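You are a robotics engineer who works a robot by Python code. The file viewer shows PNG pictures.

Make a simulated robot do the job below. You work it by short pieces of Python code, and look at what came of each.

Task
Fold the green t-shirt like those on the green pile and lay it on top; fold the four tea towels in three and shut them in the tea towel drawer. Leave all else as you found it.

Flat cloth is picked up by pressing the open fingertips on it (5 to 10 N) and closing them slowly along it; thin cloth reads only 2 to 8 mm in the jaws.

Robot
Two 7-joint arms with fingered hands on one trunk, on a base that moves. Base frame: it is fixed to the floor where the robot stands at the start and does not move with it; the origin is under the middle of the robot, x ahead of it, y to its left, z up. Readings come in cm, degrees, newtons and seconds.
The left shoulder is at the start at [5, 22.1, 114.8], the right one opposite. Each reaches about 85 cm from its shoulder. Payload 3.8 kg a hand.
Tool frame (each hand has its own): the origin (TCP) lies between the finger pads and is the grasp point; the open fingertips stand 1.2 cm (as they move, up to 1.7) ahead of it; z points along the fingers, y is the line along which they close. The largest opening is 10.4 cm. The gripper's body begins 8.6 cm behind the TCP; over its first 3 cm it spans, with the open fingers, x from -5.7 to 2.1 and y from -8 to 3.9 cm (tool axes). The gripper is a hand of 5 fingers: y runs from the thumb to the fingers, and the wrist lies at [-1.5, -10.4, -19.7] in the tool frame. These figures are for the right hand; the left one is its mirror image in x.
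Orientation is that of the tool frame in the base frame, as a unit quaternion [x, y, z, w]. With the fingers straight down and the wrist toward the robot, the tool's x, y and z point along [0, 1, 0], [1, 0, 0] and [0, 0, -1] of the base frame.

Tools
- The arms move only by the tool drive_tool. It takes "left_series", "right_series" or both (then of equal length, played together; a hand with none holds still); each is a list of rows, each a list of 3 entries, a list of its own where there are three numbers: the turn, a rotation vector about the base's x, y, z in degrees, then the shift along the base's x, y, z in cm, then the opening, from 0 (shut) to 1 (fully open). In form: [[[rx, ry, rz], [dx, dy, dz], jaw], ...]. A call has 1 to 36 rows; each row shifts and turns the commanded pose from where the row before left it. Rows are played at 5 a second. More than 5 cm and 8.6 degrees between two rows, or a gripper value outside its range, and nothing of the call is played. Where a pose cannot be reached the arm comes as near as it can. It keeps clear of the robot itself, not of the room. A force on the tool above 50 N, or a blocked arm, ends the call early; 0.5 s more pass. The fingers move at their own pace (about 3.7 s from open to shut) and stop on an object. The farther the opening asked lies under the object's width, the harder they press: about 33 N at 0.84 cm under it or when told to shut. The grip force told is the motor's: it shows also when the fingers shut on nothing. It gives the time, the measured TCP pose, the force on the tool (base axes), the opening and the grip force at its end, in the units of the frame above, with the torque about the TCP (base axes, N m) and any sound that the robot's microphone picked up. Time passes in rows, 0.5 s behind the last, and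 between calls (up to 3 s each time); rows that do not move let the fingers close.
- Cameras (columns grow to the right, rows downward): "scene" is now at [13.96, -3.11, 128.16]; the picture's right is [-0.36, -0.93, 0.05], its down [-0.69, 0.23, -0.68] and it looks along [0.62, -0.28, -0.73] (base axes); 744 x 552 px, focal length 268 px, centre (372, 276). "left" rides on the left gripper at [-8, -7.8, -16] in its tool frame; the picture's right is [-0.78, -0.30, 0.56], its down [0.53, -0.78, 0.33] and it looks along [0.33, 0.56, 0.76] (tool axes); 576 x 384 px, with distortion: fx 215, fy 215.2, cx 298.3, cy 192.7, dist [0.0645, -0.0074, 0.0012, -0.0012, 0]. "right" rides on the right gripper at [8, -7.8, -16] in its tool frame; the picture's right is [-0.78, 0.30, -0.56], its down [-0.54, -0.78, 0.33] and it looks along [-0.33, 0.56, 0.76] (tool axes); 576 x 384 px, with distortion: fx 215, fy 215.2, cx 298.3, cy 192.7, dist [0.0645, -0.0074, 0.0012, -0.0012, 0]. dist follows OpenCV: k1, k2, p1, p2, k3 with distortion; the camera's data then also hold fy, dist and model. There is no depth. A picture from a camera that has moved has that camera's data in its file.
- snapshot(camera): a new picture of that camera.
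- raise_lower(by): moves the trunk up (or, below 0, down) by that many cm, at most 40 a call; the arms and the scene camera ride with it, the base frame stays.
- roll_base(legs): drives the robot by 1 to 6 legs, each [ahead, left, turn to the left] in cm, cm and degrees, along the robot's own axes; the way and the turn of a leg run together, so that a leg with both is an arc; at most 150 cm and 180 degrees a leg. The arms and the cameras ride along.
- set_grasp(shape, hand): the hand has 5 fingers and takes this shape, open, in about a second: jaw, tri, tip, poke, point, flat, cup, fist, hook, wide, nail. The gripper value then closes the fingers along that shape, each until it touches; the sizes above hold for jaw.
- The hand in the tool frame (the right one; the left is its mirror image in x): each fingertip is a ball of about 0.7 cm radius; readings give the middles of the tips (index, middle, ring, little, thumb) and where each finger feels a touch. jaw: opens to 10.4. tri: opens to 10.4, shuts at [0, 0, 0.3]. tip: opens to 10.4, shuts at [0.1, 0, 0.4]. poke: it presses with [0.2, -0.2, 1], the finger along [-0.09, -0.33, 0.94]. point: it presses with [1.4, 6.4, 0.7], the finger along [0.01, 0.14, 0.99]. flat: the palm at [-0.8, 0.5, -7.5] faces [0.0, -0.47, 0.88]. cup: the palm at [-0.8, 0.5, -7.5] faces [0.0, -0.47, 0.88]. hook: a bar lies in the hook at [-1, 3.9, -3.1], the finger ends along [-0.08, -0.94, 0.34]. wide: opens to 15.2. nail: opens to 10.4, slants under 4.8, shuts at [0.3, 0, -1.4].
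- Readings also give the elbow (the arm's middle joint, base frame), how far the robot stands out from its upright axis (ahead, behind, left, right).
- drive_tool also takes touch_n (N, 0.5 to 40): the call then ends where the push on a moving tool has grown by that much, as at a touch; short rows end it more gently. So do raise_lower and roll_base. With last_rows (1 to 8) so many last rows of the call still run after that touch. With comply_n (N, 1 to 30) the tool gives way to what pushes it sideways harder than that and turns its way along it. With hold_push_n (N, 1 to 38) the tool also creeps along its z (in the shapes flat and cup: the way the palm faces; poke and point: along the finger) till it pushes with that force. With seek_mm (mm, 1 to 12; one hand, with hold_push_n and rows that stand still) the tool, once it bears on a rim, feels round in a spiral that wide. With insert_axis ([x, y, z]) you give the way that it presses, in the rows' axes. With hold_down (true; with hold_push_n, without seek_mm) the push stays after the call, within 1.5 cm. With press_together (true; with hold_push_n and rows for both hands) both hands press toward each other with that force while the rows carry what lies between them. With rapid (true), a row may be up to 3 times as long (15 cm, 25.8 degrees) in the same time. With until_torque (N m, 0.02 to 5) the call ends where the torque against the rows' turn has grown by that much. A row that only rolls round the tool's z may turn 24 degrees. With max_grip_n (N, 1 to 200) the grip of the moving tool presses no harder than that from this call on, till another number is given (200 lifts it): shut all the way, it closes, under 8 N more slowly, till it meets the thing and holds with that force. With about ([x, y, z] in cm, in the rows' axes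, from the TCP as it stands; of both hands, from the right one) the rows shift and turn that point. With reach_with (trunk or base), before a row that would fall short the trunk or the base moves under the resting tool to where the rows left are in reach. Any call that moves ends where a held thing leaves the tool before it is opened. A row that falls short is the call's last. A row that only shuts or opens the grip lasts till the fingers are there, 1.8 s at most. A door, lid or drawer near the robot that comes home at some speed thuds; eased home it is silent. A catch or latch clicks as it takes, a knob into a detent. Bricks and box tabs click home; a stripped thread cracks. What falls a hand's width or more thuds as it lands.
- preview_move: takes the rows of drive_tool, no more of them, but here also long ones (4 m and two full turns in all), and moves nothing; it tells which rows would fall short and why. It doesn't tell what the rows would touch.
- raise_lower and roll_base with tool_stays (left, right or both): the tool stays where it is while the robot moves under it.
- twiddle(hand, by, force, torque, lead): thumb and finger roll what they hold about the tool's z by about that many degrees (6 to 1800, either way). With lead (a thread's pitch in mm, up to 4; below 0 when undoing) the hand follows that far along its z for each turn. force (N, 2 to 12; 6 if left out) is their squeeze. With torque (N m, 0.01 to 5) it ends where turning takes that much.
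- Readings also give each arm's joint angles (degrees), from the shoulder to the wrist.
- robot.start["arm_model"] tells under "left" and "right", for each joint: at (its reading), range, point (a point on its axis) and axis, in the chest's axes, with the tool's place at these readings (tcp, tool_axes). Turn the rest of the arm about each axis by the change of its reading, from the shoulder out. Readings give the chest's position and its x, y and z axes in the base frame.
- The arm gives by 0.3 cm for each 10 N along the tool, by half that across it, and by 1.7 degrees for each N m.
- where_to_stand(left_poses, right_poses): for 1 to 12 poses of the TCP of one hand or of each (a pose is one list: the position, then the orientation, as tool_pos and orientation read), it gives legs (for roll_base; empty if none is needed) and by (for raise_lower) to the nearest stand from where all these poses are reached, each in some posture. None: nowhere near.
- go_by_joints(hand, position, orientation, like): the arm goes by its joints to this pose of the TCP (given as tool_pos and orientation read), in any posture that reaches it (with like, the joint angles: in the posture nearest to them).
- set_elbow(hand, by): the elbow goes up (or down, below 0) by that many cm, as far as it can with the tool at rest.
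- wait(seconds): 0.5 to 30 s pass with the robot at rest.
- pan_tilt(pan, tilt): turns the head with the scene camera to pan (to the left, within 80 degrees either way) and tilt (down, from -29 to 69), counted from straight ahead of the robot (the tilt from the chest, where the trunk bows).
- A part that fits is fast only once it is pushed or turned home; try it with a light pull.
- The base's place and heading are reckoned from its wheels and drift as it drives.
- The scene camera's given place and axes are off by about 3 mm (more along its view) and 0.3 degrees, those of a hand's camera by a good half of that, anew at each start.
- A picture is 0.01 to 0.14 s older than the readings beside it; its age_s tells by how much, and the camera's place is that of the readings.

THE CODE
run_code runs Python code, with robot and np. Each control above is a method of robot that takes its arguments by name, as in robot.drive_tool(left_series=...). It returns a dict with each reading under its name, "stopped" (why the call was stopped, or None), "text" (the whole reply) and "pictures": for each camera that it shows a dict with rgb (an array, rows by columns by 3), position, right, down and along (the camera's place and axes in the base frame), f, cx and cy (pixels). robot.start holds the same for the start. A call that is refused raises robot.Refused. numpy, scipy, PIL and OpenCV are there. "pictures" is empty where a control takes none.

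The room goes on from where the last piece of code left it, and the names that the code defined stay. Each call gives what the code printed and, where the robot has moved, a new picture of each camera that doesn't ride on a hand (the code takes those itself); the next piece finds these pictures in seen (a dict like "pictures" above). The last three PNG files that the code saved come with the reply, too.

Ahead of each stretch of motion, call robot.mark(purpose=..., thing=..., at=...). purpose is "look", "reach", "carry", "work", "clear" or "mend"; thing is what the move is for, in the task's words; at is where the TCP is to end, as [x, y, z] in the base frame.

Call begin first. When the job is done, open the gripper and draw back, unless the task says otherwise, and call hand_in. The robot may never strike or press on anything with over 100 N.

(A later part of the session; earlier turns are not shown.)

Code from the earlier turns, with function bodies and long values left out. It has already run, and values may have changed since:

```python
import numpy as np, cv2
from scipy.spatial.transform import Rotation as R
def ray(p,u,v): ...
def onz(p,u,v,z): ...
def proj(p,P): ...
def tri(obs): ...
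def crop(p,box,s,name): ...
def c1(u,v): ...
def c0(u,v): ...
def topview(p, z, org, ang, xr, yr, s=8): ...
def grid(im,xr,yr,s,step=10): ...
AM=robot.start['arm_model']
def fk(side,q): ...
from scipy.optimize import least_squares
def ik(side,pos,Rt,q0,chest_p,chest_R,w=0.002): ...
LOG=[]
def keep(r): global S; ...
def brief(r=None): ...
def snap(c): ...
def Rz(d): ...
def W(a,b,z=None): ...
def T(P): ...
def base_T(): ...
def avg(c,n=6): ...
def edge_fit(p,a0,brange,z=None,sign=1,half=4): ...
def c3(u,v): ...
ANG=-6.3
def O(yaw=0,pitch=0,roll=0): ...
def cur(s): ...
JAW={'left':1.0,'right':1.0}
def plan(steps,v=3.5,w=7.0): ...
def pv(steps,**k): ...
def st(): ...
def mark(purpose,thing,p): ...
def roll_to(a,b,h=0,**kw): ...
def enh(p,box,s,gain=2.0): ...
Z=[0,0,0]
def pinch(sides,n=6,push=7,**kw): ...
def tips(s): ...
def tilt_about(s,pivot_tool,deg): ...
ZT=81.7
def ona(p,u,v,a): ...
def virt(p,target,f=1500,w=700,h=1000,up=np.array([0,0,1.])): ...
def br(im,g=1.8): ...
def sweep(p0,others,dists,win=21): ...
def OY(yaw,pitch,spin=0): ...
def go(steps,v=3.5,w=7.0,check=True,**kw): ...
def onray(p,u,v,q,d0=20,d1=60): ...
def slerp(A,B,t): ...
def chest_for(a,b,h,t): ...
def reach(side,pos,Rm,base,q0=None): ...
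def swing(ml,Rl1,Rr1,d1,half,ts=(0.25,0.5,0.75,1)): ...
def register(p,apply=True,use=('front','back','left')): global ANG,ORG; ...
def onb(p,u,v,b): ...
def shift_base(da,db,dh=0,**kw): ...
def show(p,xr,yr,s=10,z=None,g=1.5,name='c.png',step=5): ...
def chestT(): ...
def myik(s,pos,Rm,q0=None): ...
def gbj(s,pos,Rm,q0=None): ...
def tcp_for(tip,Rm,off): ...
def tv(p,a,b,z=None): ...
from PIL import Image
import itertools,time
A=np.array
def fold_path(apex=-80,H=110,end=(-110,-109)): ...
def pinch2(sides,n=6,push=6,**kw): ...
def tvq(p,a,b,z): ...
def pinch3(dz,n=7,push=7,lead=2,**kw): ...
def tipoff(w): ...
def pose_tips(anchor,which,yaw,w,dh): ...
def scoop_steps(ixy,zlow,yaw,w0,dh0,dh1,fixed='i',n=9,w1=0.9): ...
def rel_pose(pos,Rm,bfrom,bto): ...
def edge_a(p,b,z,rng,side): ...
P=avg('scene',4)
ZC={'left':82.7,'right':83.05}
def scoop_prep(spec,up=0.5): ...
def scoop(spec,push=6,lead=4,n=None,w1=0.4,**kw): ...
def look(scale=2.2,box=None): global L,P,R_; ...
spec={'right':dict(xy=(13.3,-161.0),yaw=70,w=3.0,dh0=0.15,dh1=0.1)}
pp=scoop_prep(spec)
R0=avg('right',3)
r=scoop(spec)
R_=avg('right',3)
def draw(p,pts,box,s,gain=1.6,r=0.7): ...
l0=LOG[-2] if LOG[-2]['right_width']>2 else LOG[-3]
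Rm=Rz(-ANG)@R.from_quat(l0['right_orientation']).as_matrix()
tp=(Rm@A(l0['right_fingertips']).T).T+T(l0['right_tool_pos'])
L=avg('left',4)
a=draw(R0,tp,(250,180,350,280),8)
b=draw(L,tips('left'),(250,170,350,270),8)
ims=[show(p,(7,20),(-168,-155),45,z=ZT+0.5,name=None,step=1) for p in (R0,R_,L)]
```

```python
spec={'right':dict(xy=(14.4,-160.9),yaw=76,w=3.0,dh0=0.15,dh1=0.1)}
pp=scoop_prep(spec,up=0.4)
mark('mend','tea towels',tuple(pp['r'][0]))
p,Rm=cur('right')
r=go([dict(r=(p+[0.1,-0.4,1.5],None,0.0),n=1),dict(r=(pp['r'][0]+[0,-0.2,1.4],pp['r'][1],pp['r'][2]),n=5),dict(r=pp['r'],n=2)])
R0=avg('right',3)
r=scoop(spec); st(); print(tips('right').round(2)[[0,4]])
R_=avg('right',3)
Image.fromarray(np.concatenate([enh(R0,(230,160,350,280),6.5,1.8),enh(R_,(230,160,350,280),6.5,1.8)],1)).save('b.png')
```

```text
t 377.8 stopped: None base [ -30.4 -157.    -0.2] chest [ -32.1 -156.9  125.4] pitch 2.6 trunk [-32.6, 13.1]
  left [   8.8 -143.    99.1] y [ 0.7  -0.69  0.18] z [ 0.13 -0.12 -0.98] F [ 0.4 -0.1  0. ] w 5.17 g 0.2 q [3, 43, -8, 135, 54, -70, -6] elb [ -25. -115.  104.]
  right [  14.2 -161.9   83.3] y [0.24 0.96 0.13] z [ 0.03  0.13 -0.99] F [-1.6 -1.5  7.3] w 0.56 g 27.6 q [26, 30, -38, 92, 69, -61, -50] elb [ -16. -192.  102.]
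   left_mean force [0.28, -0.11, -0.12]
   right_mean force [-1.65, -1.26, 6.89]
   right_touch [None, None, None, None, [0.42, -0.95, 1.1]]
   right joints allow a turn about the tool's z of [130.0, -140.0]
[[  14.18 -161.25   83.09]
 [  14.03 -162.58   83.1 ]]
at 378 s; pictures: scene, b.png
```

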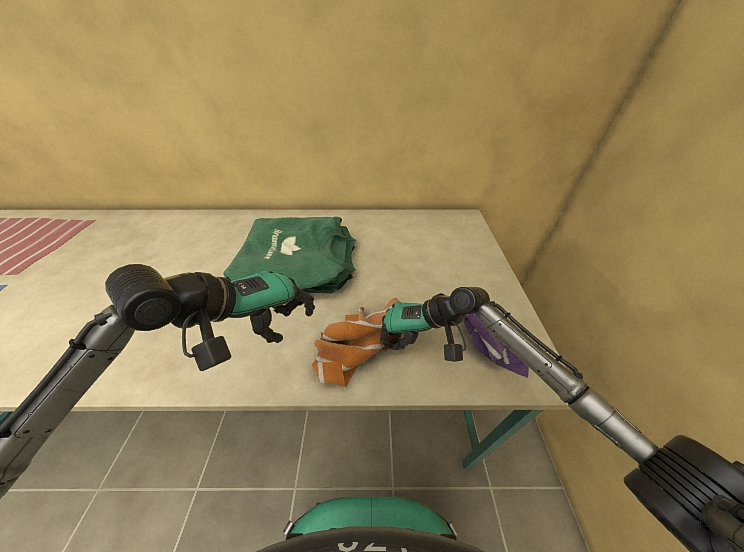

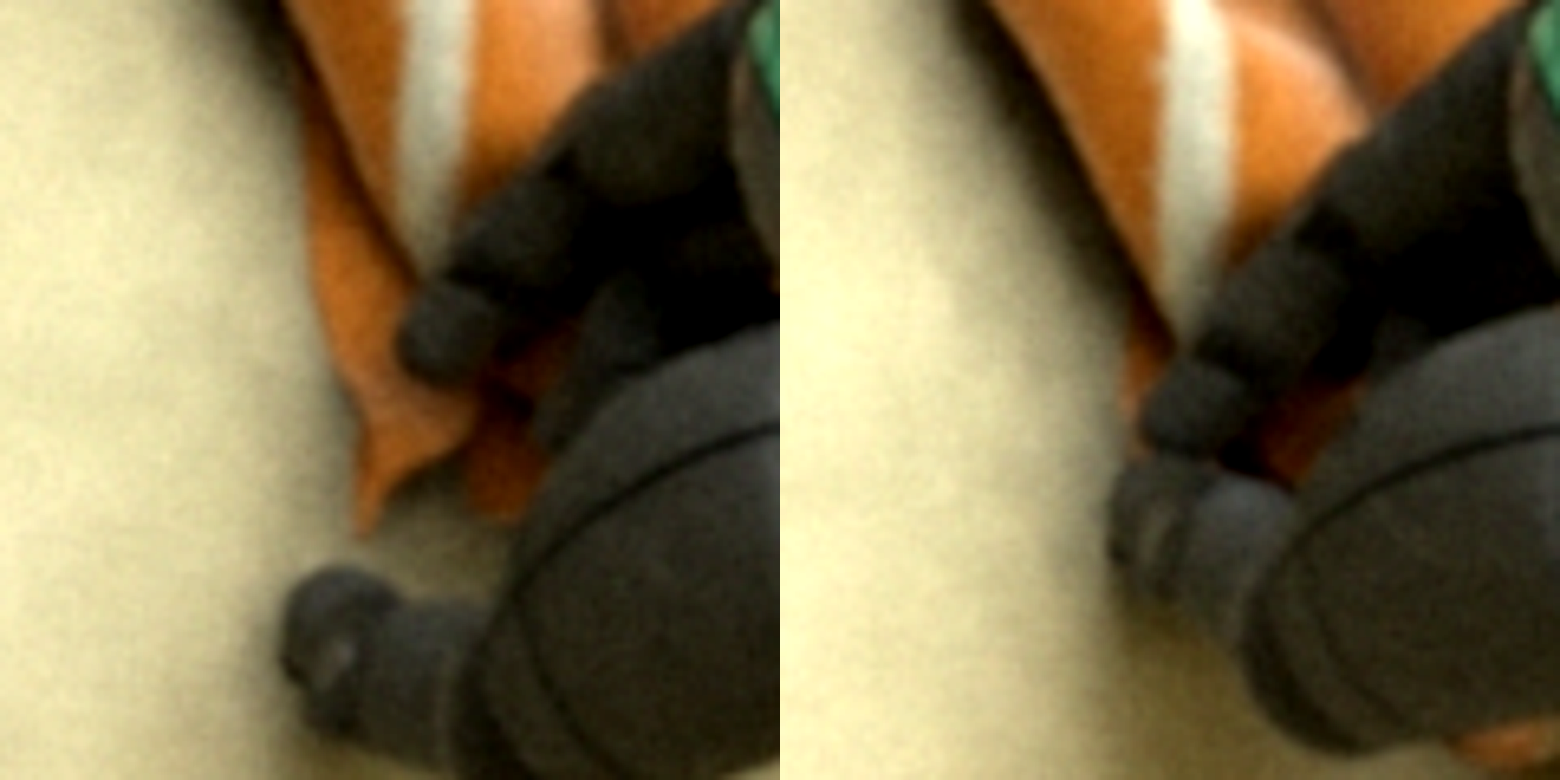

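```python
mark('work','tea towels',(14,-162,130))
r=go([dict(r=(A([12.5,-164.5,88]),None,None),l=(A([8.5,-141,100]),None,None),v=2.2),
      dict(r=(A([12,-166,102]),OY(70,15),None),l=(A([7,-137,102]),OY(-50,20),0.6),v=3.5),
      dict(r=(A([14,-162,131]),OY(60,35),None),l=(A([6,-136,104]),OY(-55,35),0.6),v=3.5)]); st()
keep(robot.wait(seconds=1.0))
L=snap('left');R_=snap('right');P=snap('scene')
Image.fromarray(np.concatenate([enh(L,(150,0,576,384),1.9,1.5),enh(R_,(0,0,426,384),1.9,1.5)],1)).save('b.png')
Image.fromarray(enh(P,(260,80,540,420),3.5,1.5)).save('a.png')
```

```text
t 381.8 stopped: None base [ -30.4 -157.    -0.2] chest [ -32.  -156.9  125.4] pitch 2.7 trunk [-32.6, 13.1]
  left [   6.1 -136.   104. ] y [ 0.47 -0.67  0.57] z [ 0.32 -0.47 -0.82] F [0.4 0.  0. ] w 5.96 g 0.1 q [-20, 33, 26, 132, 96, -65, -49] elb [ -35. -118.  102.]
  right [  13.9 -162.   130.7] y [0.42 0.71 0.57] z [ 0.28  0.5  -0.82] F [-0.8  0.4 -0.5] w 0.36 g 28.1 q [59, 35, -18, 118, 82, -74, 1] elb [  -6. -195.  114.]
   left joints allow a turn about the tool's z of [170.0, -30.0]
   right joints allow a turn about the tool's z of [200.0, -170.0]
at 383 s; pictures: scene, b.png, a.png
```

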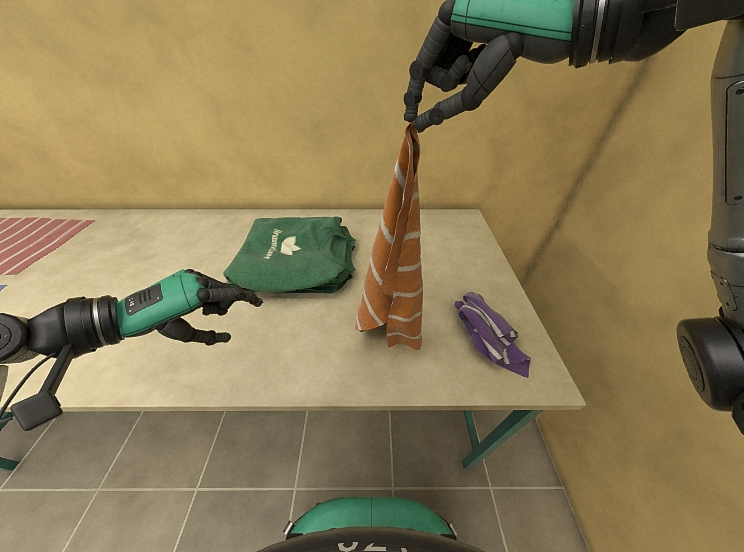

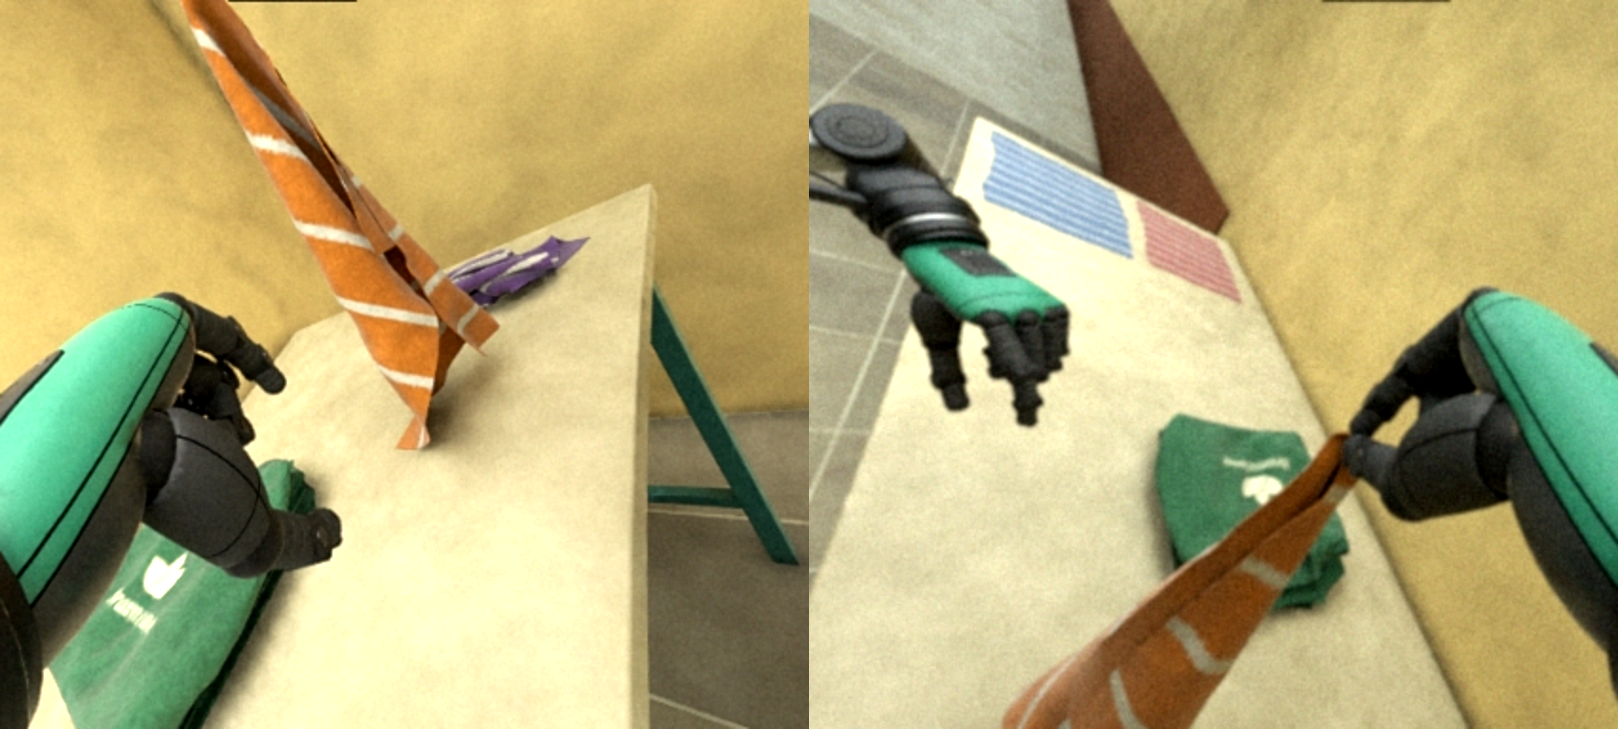

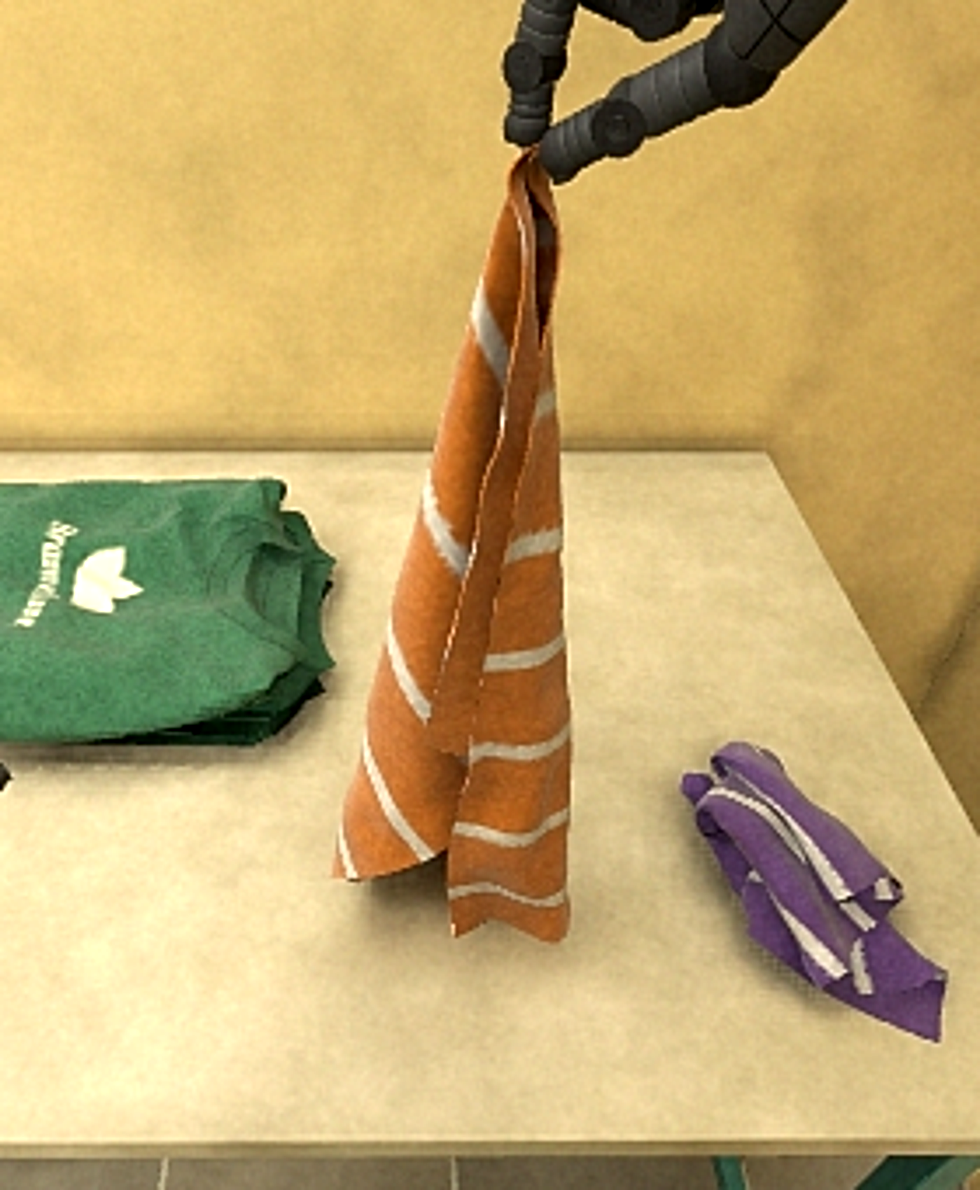

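```python
L=avg('left',5);P=avg('scene',5)
Image.fromarray(np.concatenate([enh(P,(350,250,430,360),9,1.9),enh(L,(320,80,430,190),9,1.9)],1)).save('a.png')
```

```text
at 385 s; pictures: a.png
```

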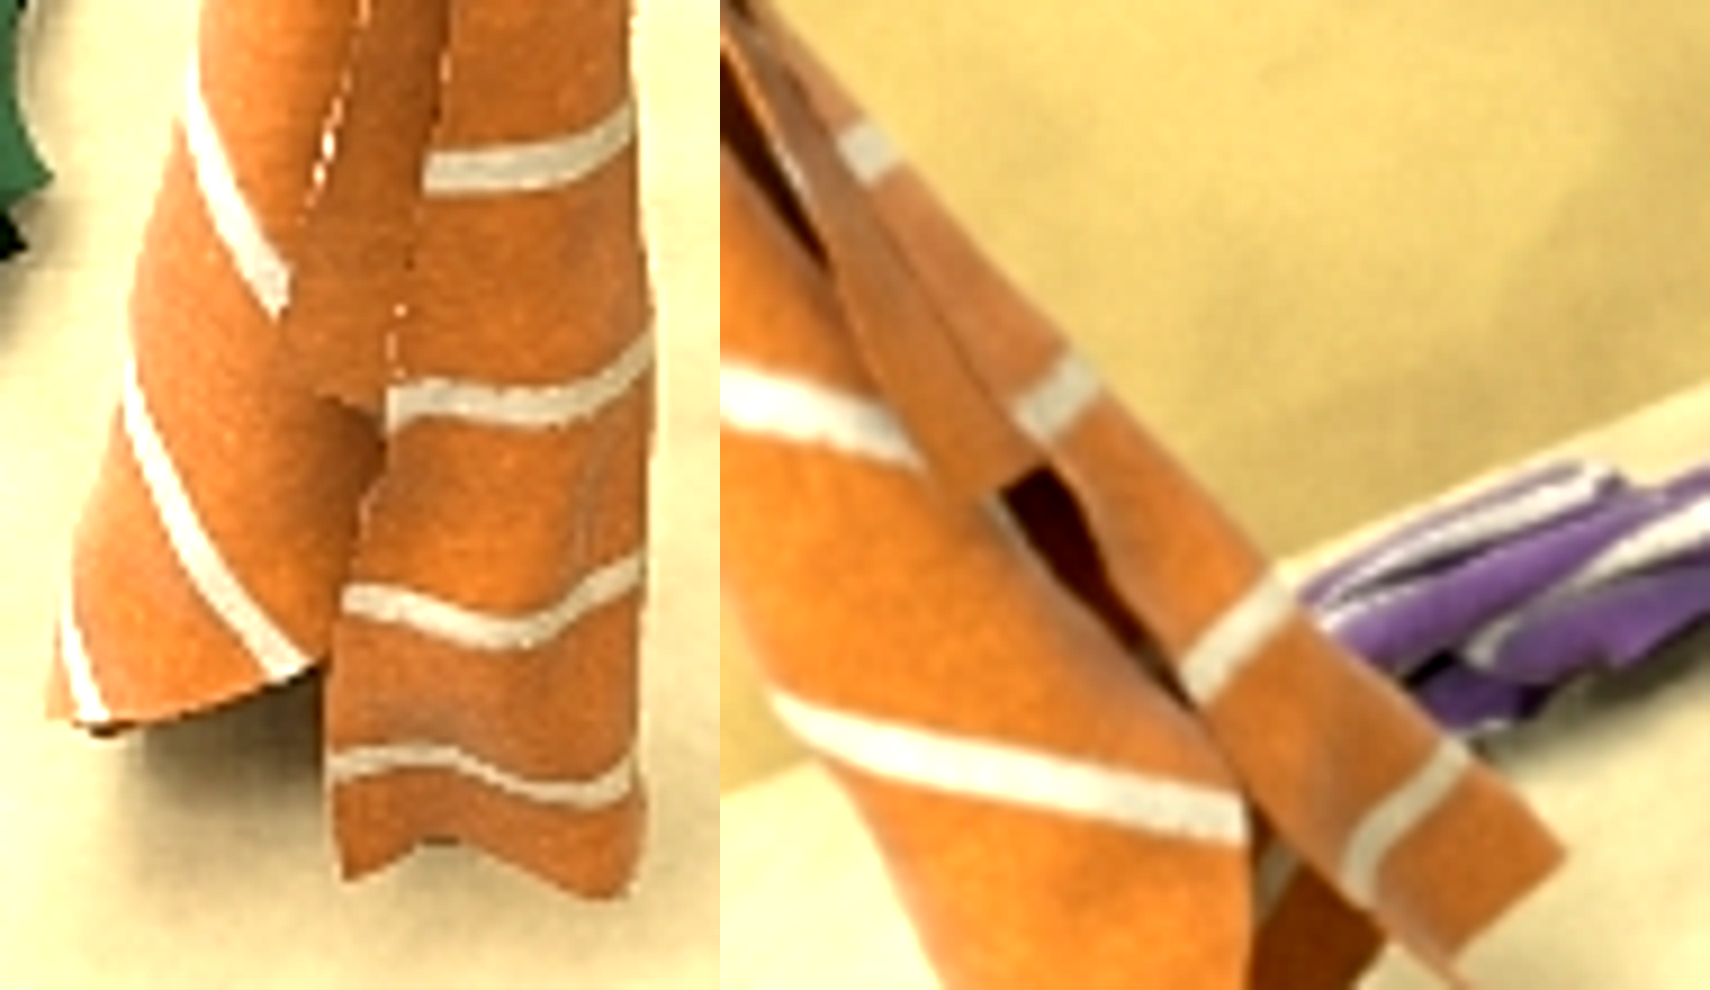

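```python
def tr(o):
    X,e=tri(o); return T(X).round(1),round(max(e),2)
print('corner',tr([(P,381.3,292),(L,345.6,137.2)]))
print('flap right',tr([(P,392.8,296),(L,356.1,131.3)]))
print('long edge stripe',tr([(P,393.2,295.5),(L,354.5,127.5)]))
print('corner4',tr([(P,388.3,347.8),(L,402.5,189.5)]))
print('lobe stripe end',tr([(P,384.4,323.3),(L,378.3,170.6)]))
print(T(P['position']),T(L['position']))
# lobe surface: follow the stripe above the corner in both pictures
def curve_match(pa,ca,pb,cb):
    cb=A(cb,float); t=np.linspace(0,len(cb)-1,200); cbb=np.c_[np.interp(t,range(len(cb)),cb[:,0]),np.interp(t,range(len(cb)),cb[:,1])]
    for u,v in ca:
        best=min((max(tri([(pa,u,v),(pb,x,y)])[1]),i) for i,(x,y) in enumerate(cbb))
        print(tr([(pa,u,v),(pb,*cbb[best[1]])]),best[1])
curve_match(P,[(350+x/9,250+y/9) for x,y in [(200,140),(235,225),(275,290)]],L,[(320+(x-720)/9,80+y/9) for x,y in [(560,360),(720,395),(830,415),(915,445),(1000,490)]])
curve_match(P,[(350+x/9,250+y/9) for x,y in [(135,410),(190,535),(250,620)]],L,[(320+(x-720)/9,80+y/9) for x,y in [(780,705),(850,745),(1000,780),(1245,815)]])
```

```text
corner (array([  13.1, -158.5,  102.6]), 0.4)
flap right (array([  12.3, -160.7,  102.1]), 0.25)
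long edge stripe (array([  12. , -160.6,  102.8]), 0.39)
corner4 (array([  10.6, -160.3,   87.8]), 0.63)
lobe stripe end (array([  12.2, -159.4,   93.9]), 0.29)
[ -19.9889599  -156.88514319  139.02      ] [  -9.30420889 -127.74190048  112.67      ]
(array([  14.7, -157. ,  107.2]), 0.01) 58
(array([  13.7, -157.7,  105.9]), 0.0) 101
(array([  13.3, -158.5,  104.5]), 0.0) 146
(array([  14.7, -155.6,   99.3]), 0.0) 109
(array([  13. , -156.8,   97. ]), 0.0) 160
(array([  12.1, -158.1,   95.1]), 0.01) 191
at 385 s; pictures: none, as the robot has not moved
```

```python
def Ozy(z,y):
    z=A(z,float); z/=np.linalg.norm(z); y=A(y,float); y-=z*(y@z); y/=np.linalg.norm(y); return np.c_[np.cross(y,z),y,z]
Rg=Ozy([0.48,-0.83,-0.28],[0.87,0.5,0])
mark('reach','tea towels',(11.4,-162,89.7))
r=go([dict(l=(A([6,-148,94]),Rg,0.4),v=3),dict(l=(A([7.7,-155.5,90.3]),Rg,0.36),v=2.5)]); st()
L=avg('left',4);P=avg('scene',4)
Image.fromarray(np.concatenate([enh(P,(330,280,440,390),9,1.9),draw(L,list(tips('left')[[0,4]])+[[10.8,-160.3,87.8]],(260,100,420,260),990/160,1.9)],1)).save('a.png')
```

```text
t 389.1 stopped: None base [ -30.3 -157.    -0.2] chest [ -32.  -156.9  125.4] pitch 2.7 trunk [-32.6, 13.1]
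  left [   7.7 -155.6   90.3] y [0.87 0.5  0.01] z [ 0.48 -0.83 -0.28] F [0.5 0.  0.1] w 3.64 g 0.2 q [-33, -2, -15, 120, 40, -12, 28] elb [ -43. -137.  100.]
  right [  14.  -162.   130.6] y [0.42 0.71 0.57] z [ 0.28  0.5  -0.82] F [-0.6  0.8 -0.8] w 0.36 g 28.0 q [59, 35, -18, 118, 82, -74, 1] elb [  -6. -195.  114.]
   left joints allow a turn about the tool's z of [290.0, 0.0]
at 389 s; pictures: scene, a.png
```

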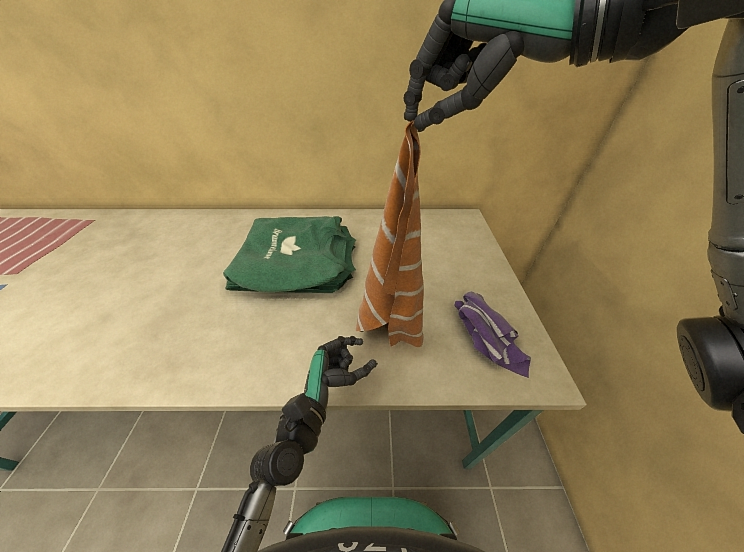

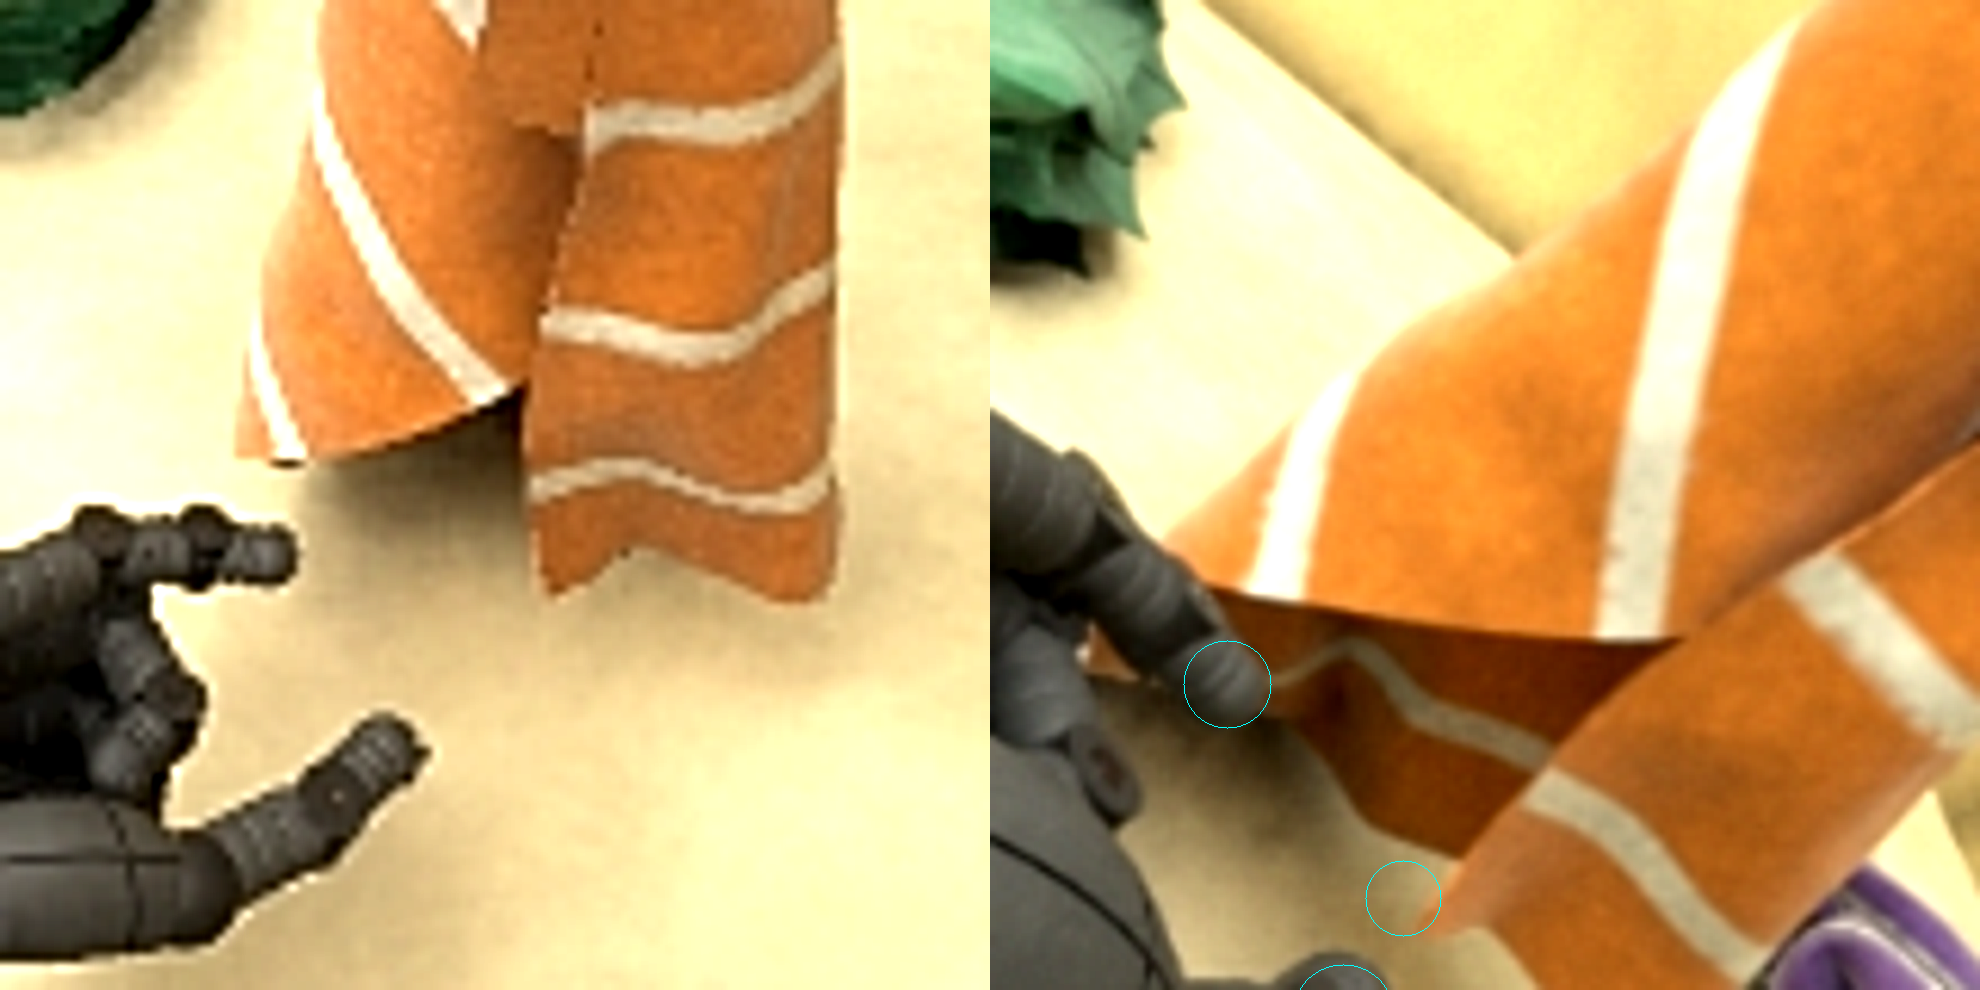

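```python
c4,e=tr([(P,391.1,346.4),(L,329.1,251)]); print(c4,e)
s4,e=tr([(P,388.9,334.7),(L,348,227.6)]); print(s4,e)
d4,e=tr([(P,400.6,341.3),(L,340,250.2)]); print(d4,e)
```

```text
[  10.5 -161.    87.3] 0.12
[  11.1 -160.4   91.1] 0.12
[  12.1 -163.2   86.9] 0.17
at 389 s; pictures: none, as the robot has not moved
```

```python
Rg=Ozy([0.54,-0.80,-0.28],[0.83,0.56,0])
r=go([dict(l=(A([12.0,-162.2,89.3]),Rg,0.33),v=2.0),dict(l=(None,None,0.15),n=2),dict(l=(None,None,0.0),n=2),dict(l=(None,None,0.0),n=2)]); st()
L=avg('left',3);P=avg('scene',3)
Image.fromarray(np.concatenate([enh(P,(330,280,440,390),7,1.9),enh(L,(240,120,400,280),770/160,1.9)],1)).save('a.png')
```

```text
t 394.7 stopped: None base [ -30.3 -157.    -0.2] chest [ -32.  -156.9  125.5] pitch 2.7 trunk [-32.6, 13.1]
  left [  12.  -162.2   89.3] y [ 0.83  0.56 -0.  ] z [ 0.54 -0.8  -0.28] F [ 0.2  0.6 -0.3] w 0.0 g 32.8 q [-12, 10, -38, 107, -59, -25, 141] elb [ -33. -131.   97.]
  right [  14.  -162.   130.7] y [0.42 0.71 0.57] z [ 0.28  0.5  -0.82] F [-0.5  0.7 -0.5] w 0.36 g 28.3 q [59, 35, -18, 118, 82, -74, 1] elb [  -6. -195.  114.]
   left_mean force [0.38, 0.56, -0.01]
   right_mean force [-0.46, 0.58, -0.67]
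   left joints allow a turn about the tool's z of [10.0, -80.0]
at 395 s; pictures: scene, a.png
```

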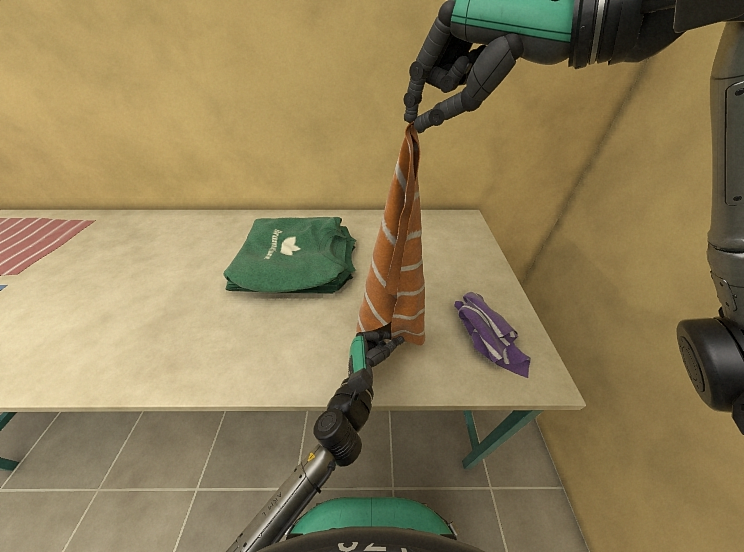

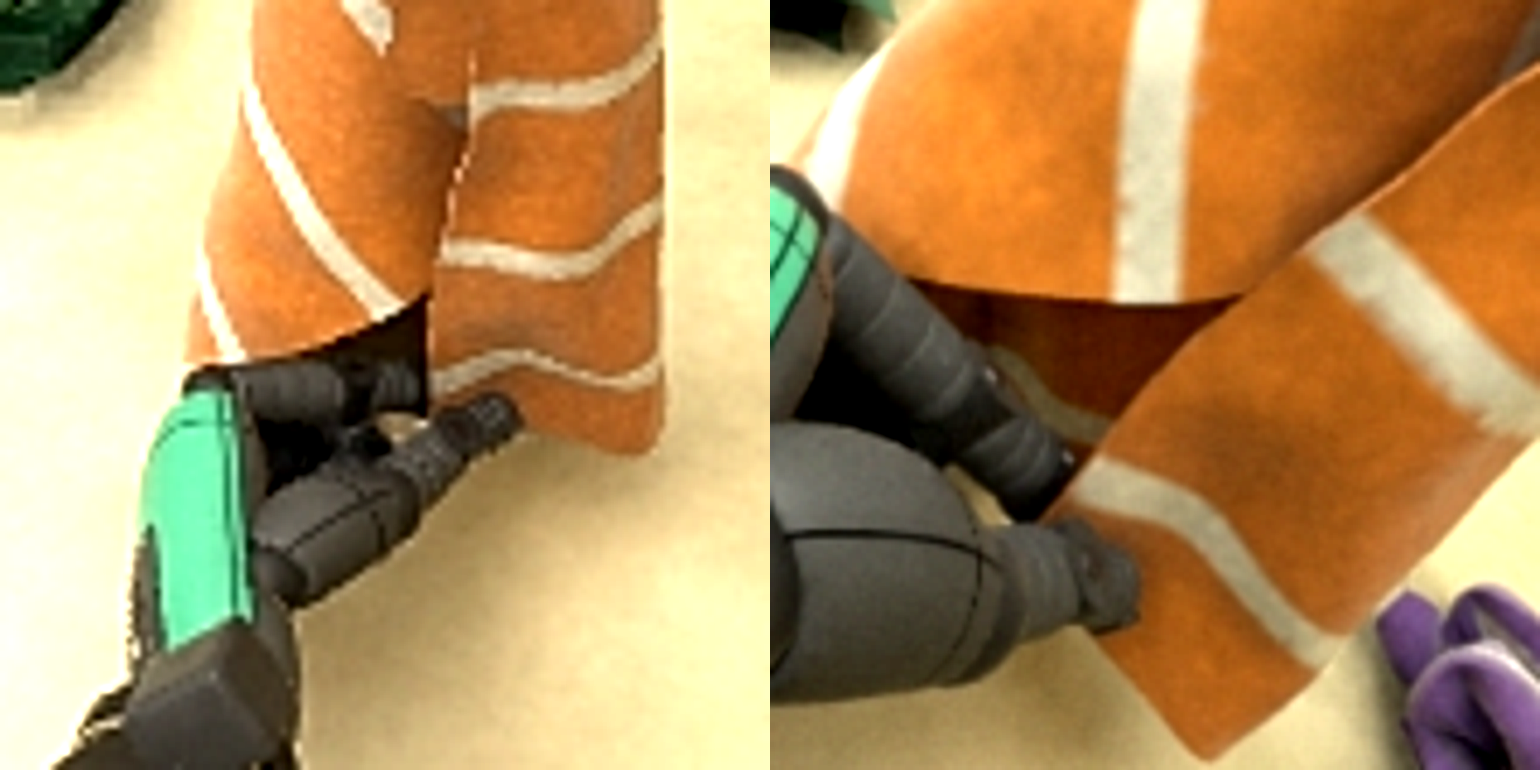

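```python
mark('work','tea towels',(14,-130,121))
steps=swing((14,-150.5,121),OY(-15,25),OY(85,25),(0,1,0),20.3,ts=(0.15,0.3,0.5,0.75,1))
for s_ in steps: print(s_['l'][0].round(),s_['r'][0].round())
t=pv(steps)
if 'every row' in t:
    r=go(steps,v=3); st()
    L=snap('left');R_=snap('right');P=snap('scene')
    Image.fromarray(np.concatenate([enh(L,(150,0,576,384),1.9,1.5),enh(R_,(0,0,426,384),1.9,1.5)],1)).save('b.png')
```

```text
[  12. -156.   92.] [  14. -165.  132.]
[  12. -149.   95.] [  14. -168.  132.]
[  13. -142.  101.] [  14. -171.  130.]
[  13. -135.  110.] [  14. -172.  126.]
[  14. -130.  121.] [  14. -171.  121.]
16 rows: every row is in reach
left fingertips at the last pose, as now bent (base frame): [[68.3, -142.9, 120.8], [65.6, -140.7, 125.7], [65.5, -139.1, 126.3], [65.7, -137.9, 126.7], [67.3, -142.3, 120.3]]
right fingertips at the last pose, as now bent (base frame): [[63.6, -182.1, 121.0], [64.0, -185.6, 126.1], [65.5, -186.4, 126.7], [66.6, -187.0, 127.1], [63.6, -183.3, 120.5]]
t 398.9 stopped: None base [ -30.3 -157.    -0.2] chest [ -32.  -156.8  125.5] pitch 2.7 trunk [-32.6, 13.1]
  left [  14.  -130.2  121. ] y [ 0.87 -0.24  0.42] z [ 0.41 -0.11 -0.91] F [ 0.1 -0.2 -0.6] w 0.0 g 32.6 q [19, 145, -16, 136, 19, -2, 118] elb [ -32. -117.  149.]
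  right [  14.  -170.8  121. ] y [0.07 0.9  0.43] z [ 0.04  0.43 -0.9 ] F [-0.6  1.1 -0.1] w 0.36 g 27.7 q [50, 37, -12, 101, 105, -93, -37] elb [  -9. -196.  112.]
   left joints allow a turn about the tool's z of [360.0, -140.0]
   right joints allow a turn about the tool's z of [230.0, -130.0]
at 399 s; pictures: scene, b.png
```

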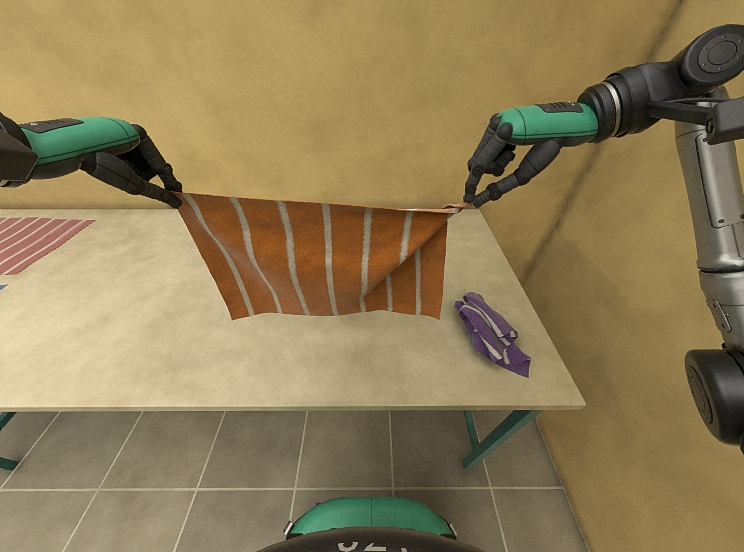

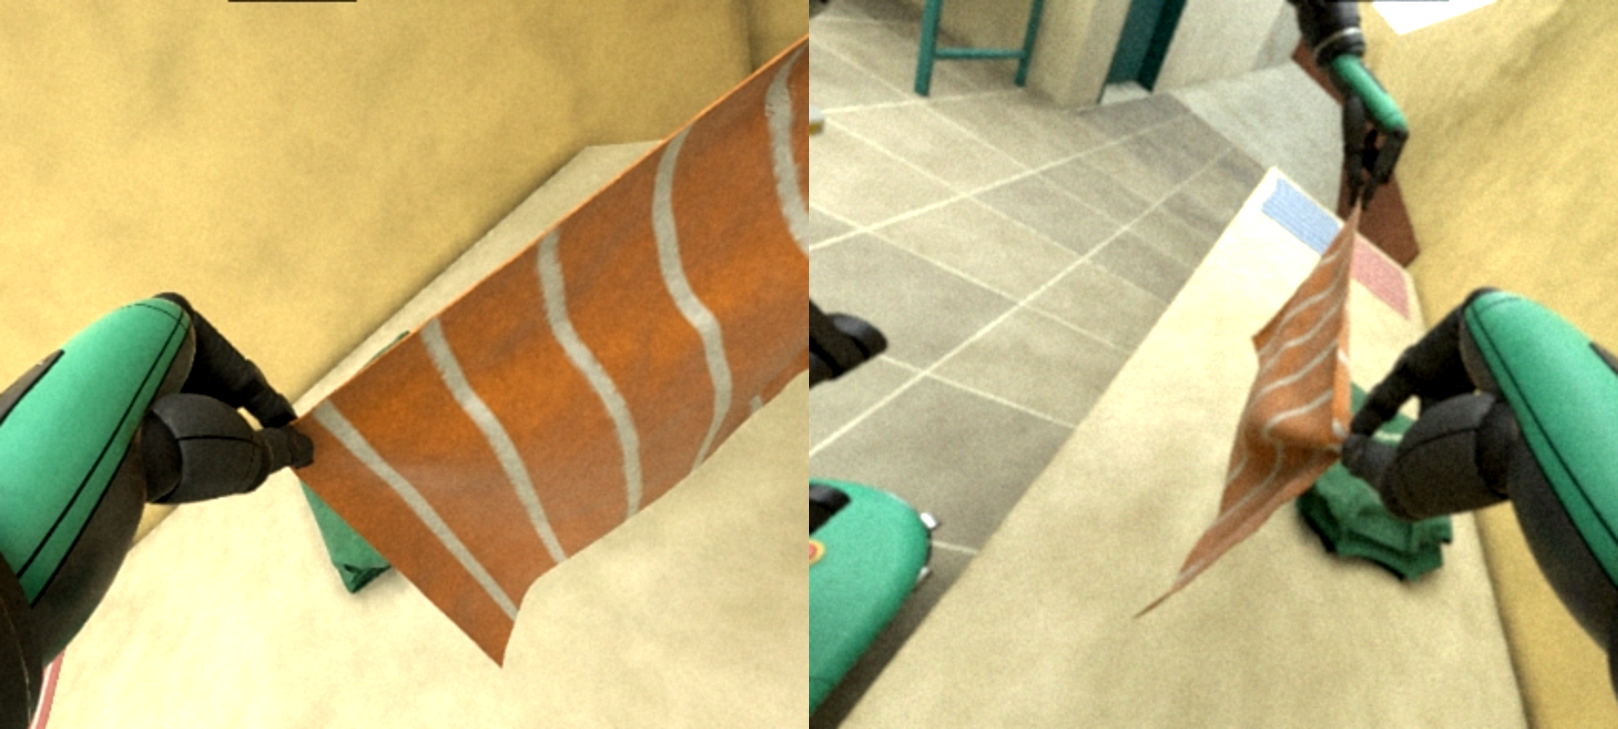

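```python
def selfmotion(s,zs):
    c,cR_=chestT(); pos,Rm=cur(s); q=A(S[s+'_joint angles'],float); lo,hi=A(AM[s]['range']).T
    for z in zs:
        def f(x):
            p,Rr,pts=fk(s,x); el=cR_@pts[3]+c
            return np.r_[cR_@p+c-pos,R.from_matrix(cR_@Rr@Rm.T).as_rotvec()*30,(el[2]-z)*0.3,0.002*(x-q)]
        q=least_squares(f,np.clip(q,lo+.1,hi-.1),bounds=(lo,hi)).x; print(z,q.round().astype(int),np.linalg.norm(f(q)[:7]).round(2))
selfmotion('left',range(147,104,-6))
res=[]
for a,b,h,t in itertools.product((-30,-33),(-98,-104,-110),(-8,-16),(4,10)):
    base=(a,b,h,t); es=[]; qs=[]
    for pl,pr,Rl,Rr in [((39.5,-80,114),(-1.2,-80,114),OY(-50,20),OY(80,5)),((39.5,-111,84.5),(-1.2,-111,84.5),OY(-50,8),OY(85,15))]:
        ql=reach('left',A(pl),Rl,base); qr=reach('right',A(pr),Rr,base)
        es+= [ql[1],qr[1]]; qs+=[(ql[0][1],ql[0][3]),(qr[0][1],qr[0][3])]
    res.append((round(float(sum(es)),1),base,qs))
for x in sorted(res,key=lambda x:x[0])[:14]: print(x)
```

```text
147 [ 21 140 -16 136  65  -5  69] 0.02
141 [ 27 125 -16 136  78 -20  48] 0.0
135 [ 36 112 -20 136  77 -32  42] 0.0
129 [ 60 100 -40 136  74 -43  37] 0.0
123 [ 148   98 -123  136   71  -54   32] 0.03
117 [ 170  104 -144  137   69  -59   29] 0.93
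111 [ 170  108 -143  138   68  -61   27] 2.4
105 [ 170  112 -143  139   67  -62   24] 3.87
(0.0, (-30, -98, -8, 4), [(34, 67), (-10, 107), (-11, 16), (52, 125)])
(0.0, (-30, -98, -16, 4), [(47, 76), (-17, 102), (9, 47), (43, 119)])
(0.0, (-30, -104, -8, 4), [(37, 61), (-21, 96), (3, 40), (49, 126)])
(0.0, (-30, -104, -16, 4), [(50, 71), (-21, 91), (18, 57), (39, 120)])
(0.0, (-30, -104, -16, 10), [(48, 69), (-21, 93), (9, 36), (35, 109)])
(0.0, (-30, -110, -8, 4), [(40, 51), (-21, 82), (12, 49), (42, 125)])
(0.0, (-30, -110, -8, 10), [(38, 48), (-21, 84), (-1, 14), (38, 114)])
(0.0, (-33, -98, -16, 4), [(42, 66), (-18, 96), (0, 24), (38, 113)])
(0.0, (-33, -104, -16, 4), [(45, 59), (-21, 85), (12, 42), (34, 114)])
(0.0, (-33, -110, -8, 4), [(34, 33), (-21, 77), (3, 27), (38, 119)])
(0.4, (-30, -98, -16, 10), [(45, 75), (-12, 104), (-4, 11), (39, 108)])
(0.7, (-33, -104, -8, 4), [(32, 47), (-21, 91), (-6, 11), (44, 120)])
(0.8, (-30, -110, -16, 4), [(52, 62), (-21, 80), (26, 64), (33, 119)])
(1.0, (-30, -110, -16, 10), [(50, 60), (-21, 83), (18, 46), (30, 108)])
at 399 s; pictures: none, as the robot has not moved
```

```python
B2=(-30,-99,-15)
hl=rel_pose((39.3,-82,123),OY(-50,20),B2,base_T()); hr=rel_pose((-1.2,-82,123),OY(80,8),B2,base_T())
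print(hl[0],hr[0])
steps=swing((hl[0]+hr[0])/2,hl[1],hr[1],hl[0]-hr[0],20.25,ts=(0.2,0.4,0.6,0.8,1))
for s_ in steps: print(s_['l'][0].round(),s_['r'][0].round())
t=pv(steps)
```

```text
[  32.33220346 -122.89109969  123.        ] [  -6.83066134 -133.21195337  123.        ]
[  19. -126.  121.] [   9. -166.  121.]
[  24. -124.  122.] [   3. -159.  122.]
[  28. -123.  122.] [  -1. -151.  122.]
[  31. -122.  123.] [  -5. -143.  123.]
[  32. -123.  123.] [  -7. -133.  123.]
15 rows: every row is in reach
left fingertips at the last pose, as now bent (base frame): [[87.2, -137.5, 122.7], [85.6, -134.8, 128.4], [86.3, -133.3, 129.0], [86.9, -132.2, 129.5], [86.6, -136.9, 122.5]]
right fingertips at the last pose, as now bent (base frame): [[46.3, -142.7, 122.7], [47.3, -144.4, 128.7], [49.0, -144.7, 129.3], [50.2, -145.0, 129.8], [46.4, -144.0, 122.7]]
at 401 s; pictures: scene
```

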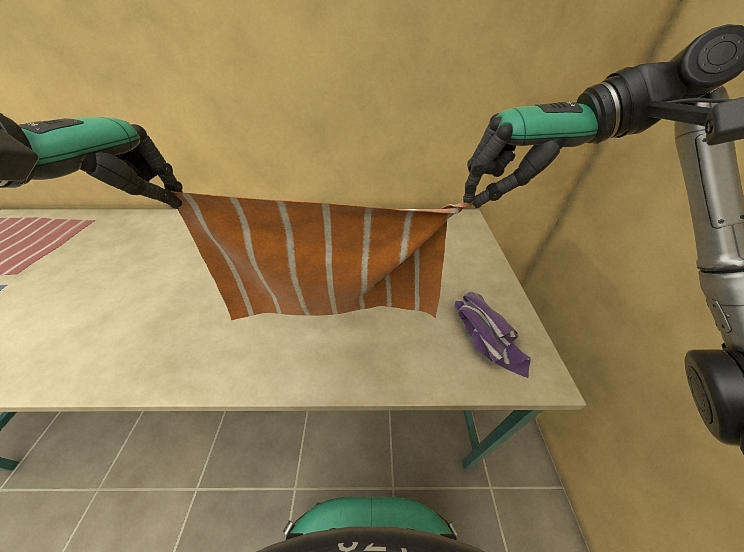

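```python
mark('carry','tea towels',(39.3,-82,123))
r=go(steps,v=3); st()
if not r['stopped']:
    r=roll_to(*B2); print(r['stopped'])
    P=snap('scene'); register(P,use=('front','back','right','left')); st()
    L=snap('left');R_=snap('right')
    Image.fromarray(np.concatenate([enh(L,(0,0,576,384),1.4,1.5),enh(R_,(0,0,576,384),1.4,1.5)],1)).save('b.png')
    show(P,(-5,70),(-160,-45),8,z=ZT,name='c.png')
```

```text
t 405.0 stopped: None base [ -30.4 -157.    -0.2] chest [ -31.9 -156.9  125.3] pitch 2.7 trunk [-32.6, 13.1]
  left [  32.3 -122.8  123. ] y [ 0.77 -0.54  0.34] z [ 0.28 -0.2  -0.94] F [-0.4 -0.  -0.3] w 0.0 g 32.7 q [-32, 137, 16, 70, 6, 42, 115] elb [ -13. -116.  142.]
  right [  -6.8 -133.2  122.9] y [-0.08  0.99  0.13] z [-0.01  0.13 -0.99] F [0.3 0.6 0.2] w 0.35 g 28.2 q [92, -3, -63, 102, 87, -73, 11] elb [   1. -175.  126.]
   left joints allow a turn about the tool's z of [40.0, -30.0]
   right joints allow a turn about the tool's z of [110.0, -80.0]
None
reg [-0.73  0.  ] deg 0.5 {'b': (42, 0.32), 'f': (47, -0.13)}
t 409.8 stopped: None base [-30.3 -99.4 -14.4] chest [-31.8 -98.7 125.4] pitch 2.7 trunk [-32.4, 13.2]
  left [ 38.8 -81.6 122.9] y [ 0.61 -0.72  0.34] z [ 0.22 -0.26 -0.94] F [-0.1  0.3 -0.4] w 0.0 g 32.7 q [-32, 137, 16, 70, 6, 42, 115] elb [ -3. -63. 142.]
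  right [ -1.7 -82.  122.9] y [0.17 0.98 0.13] z [ 0.02  0.13 -0.99] F [ 0.1  0.7 -0.5] w 0.35 g 28.1 q [92, -3, -63, 102, 87, -73, 11] elb [  -4. -124.  126.]
at 410 s; pictures: scene, b.png, c.png
```

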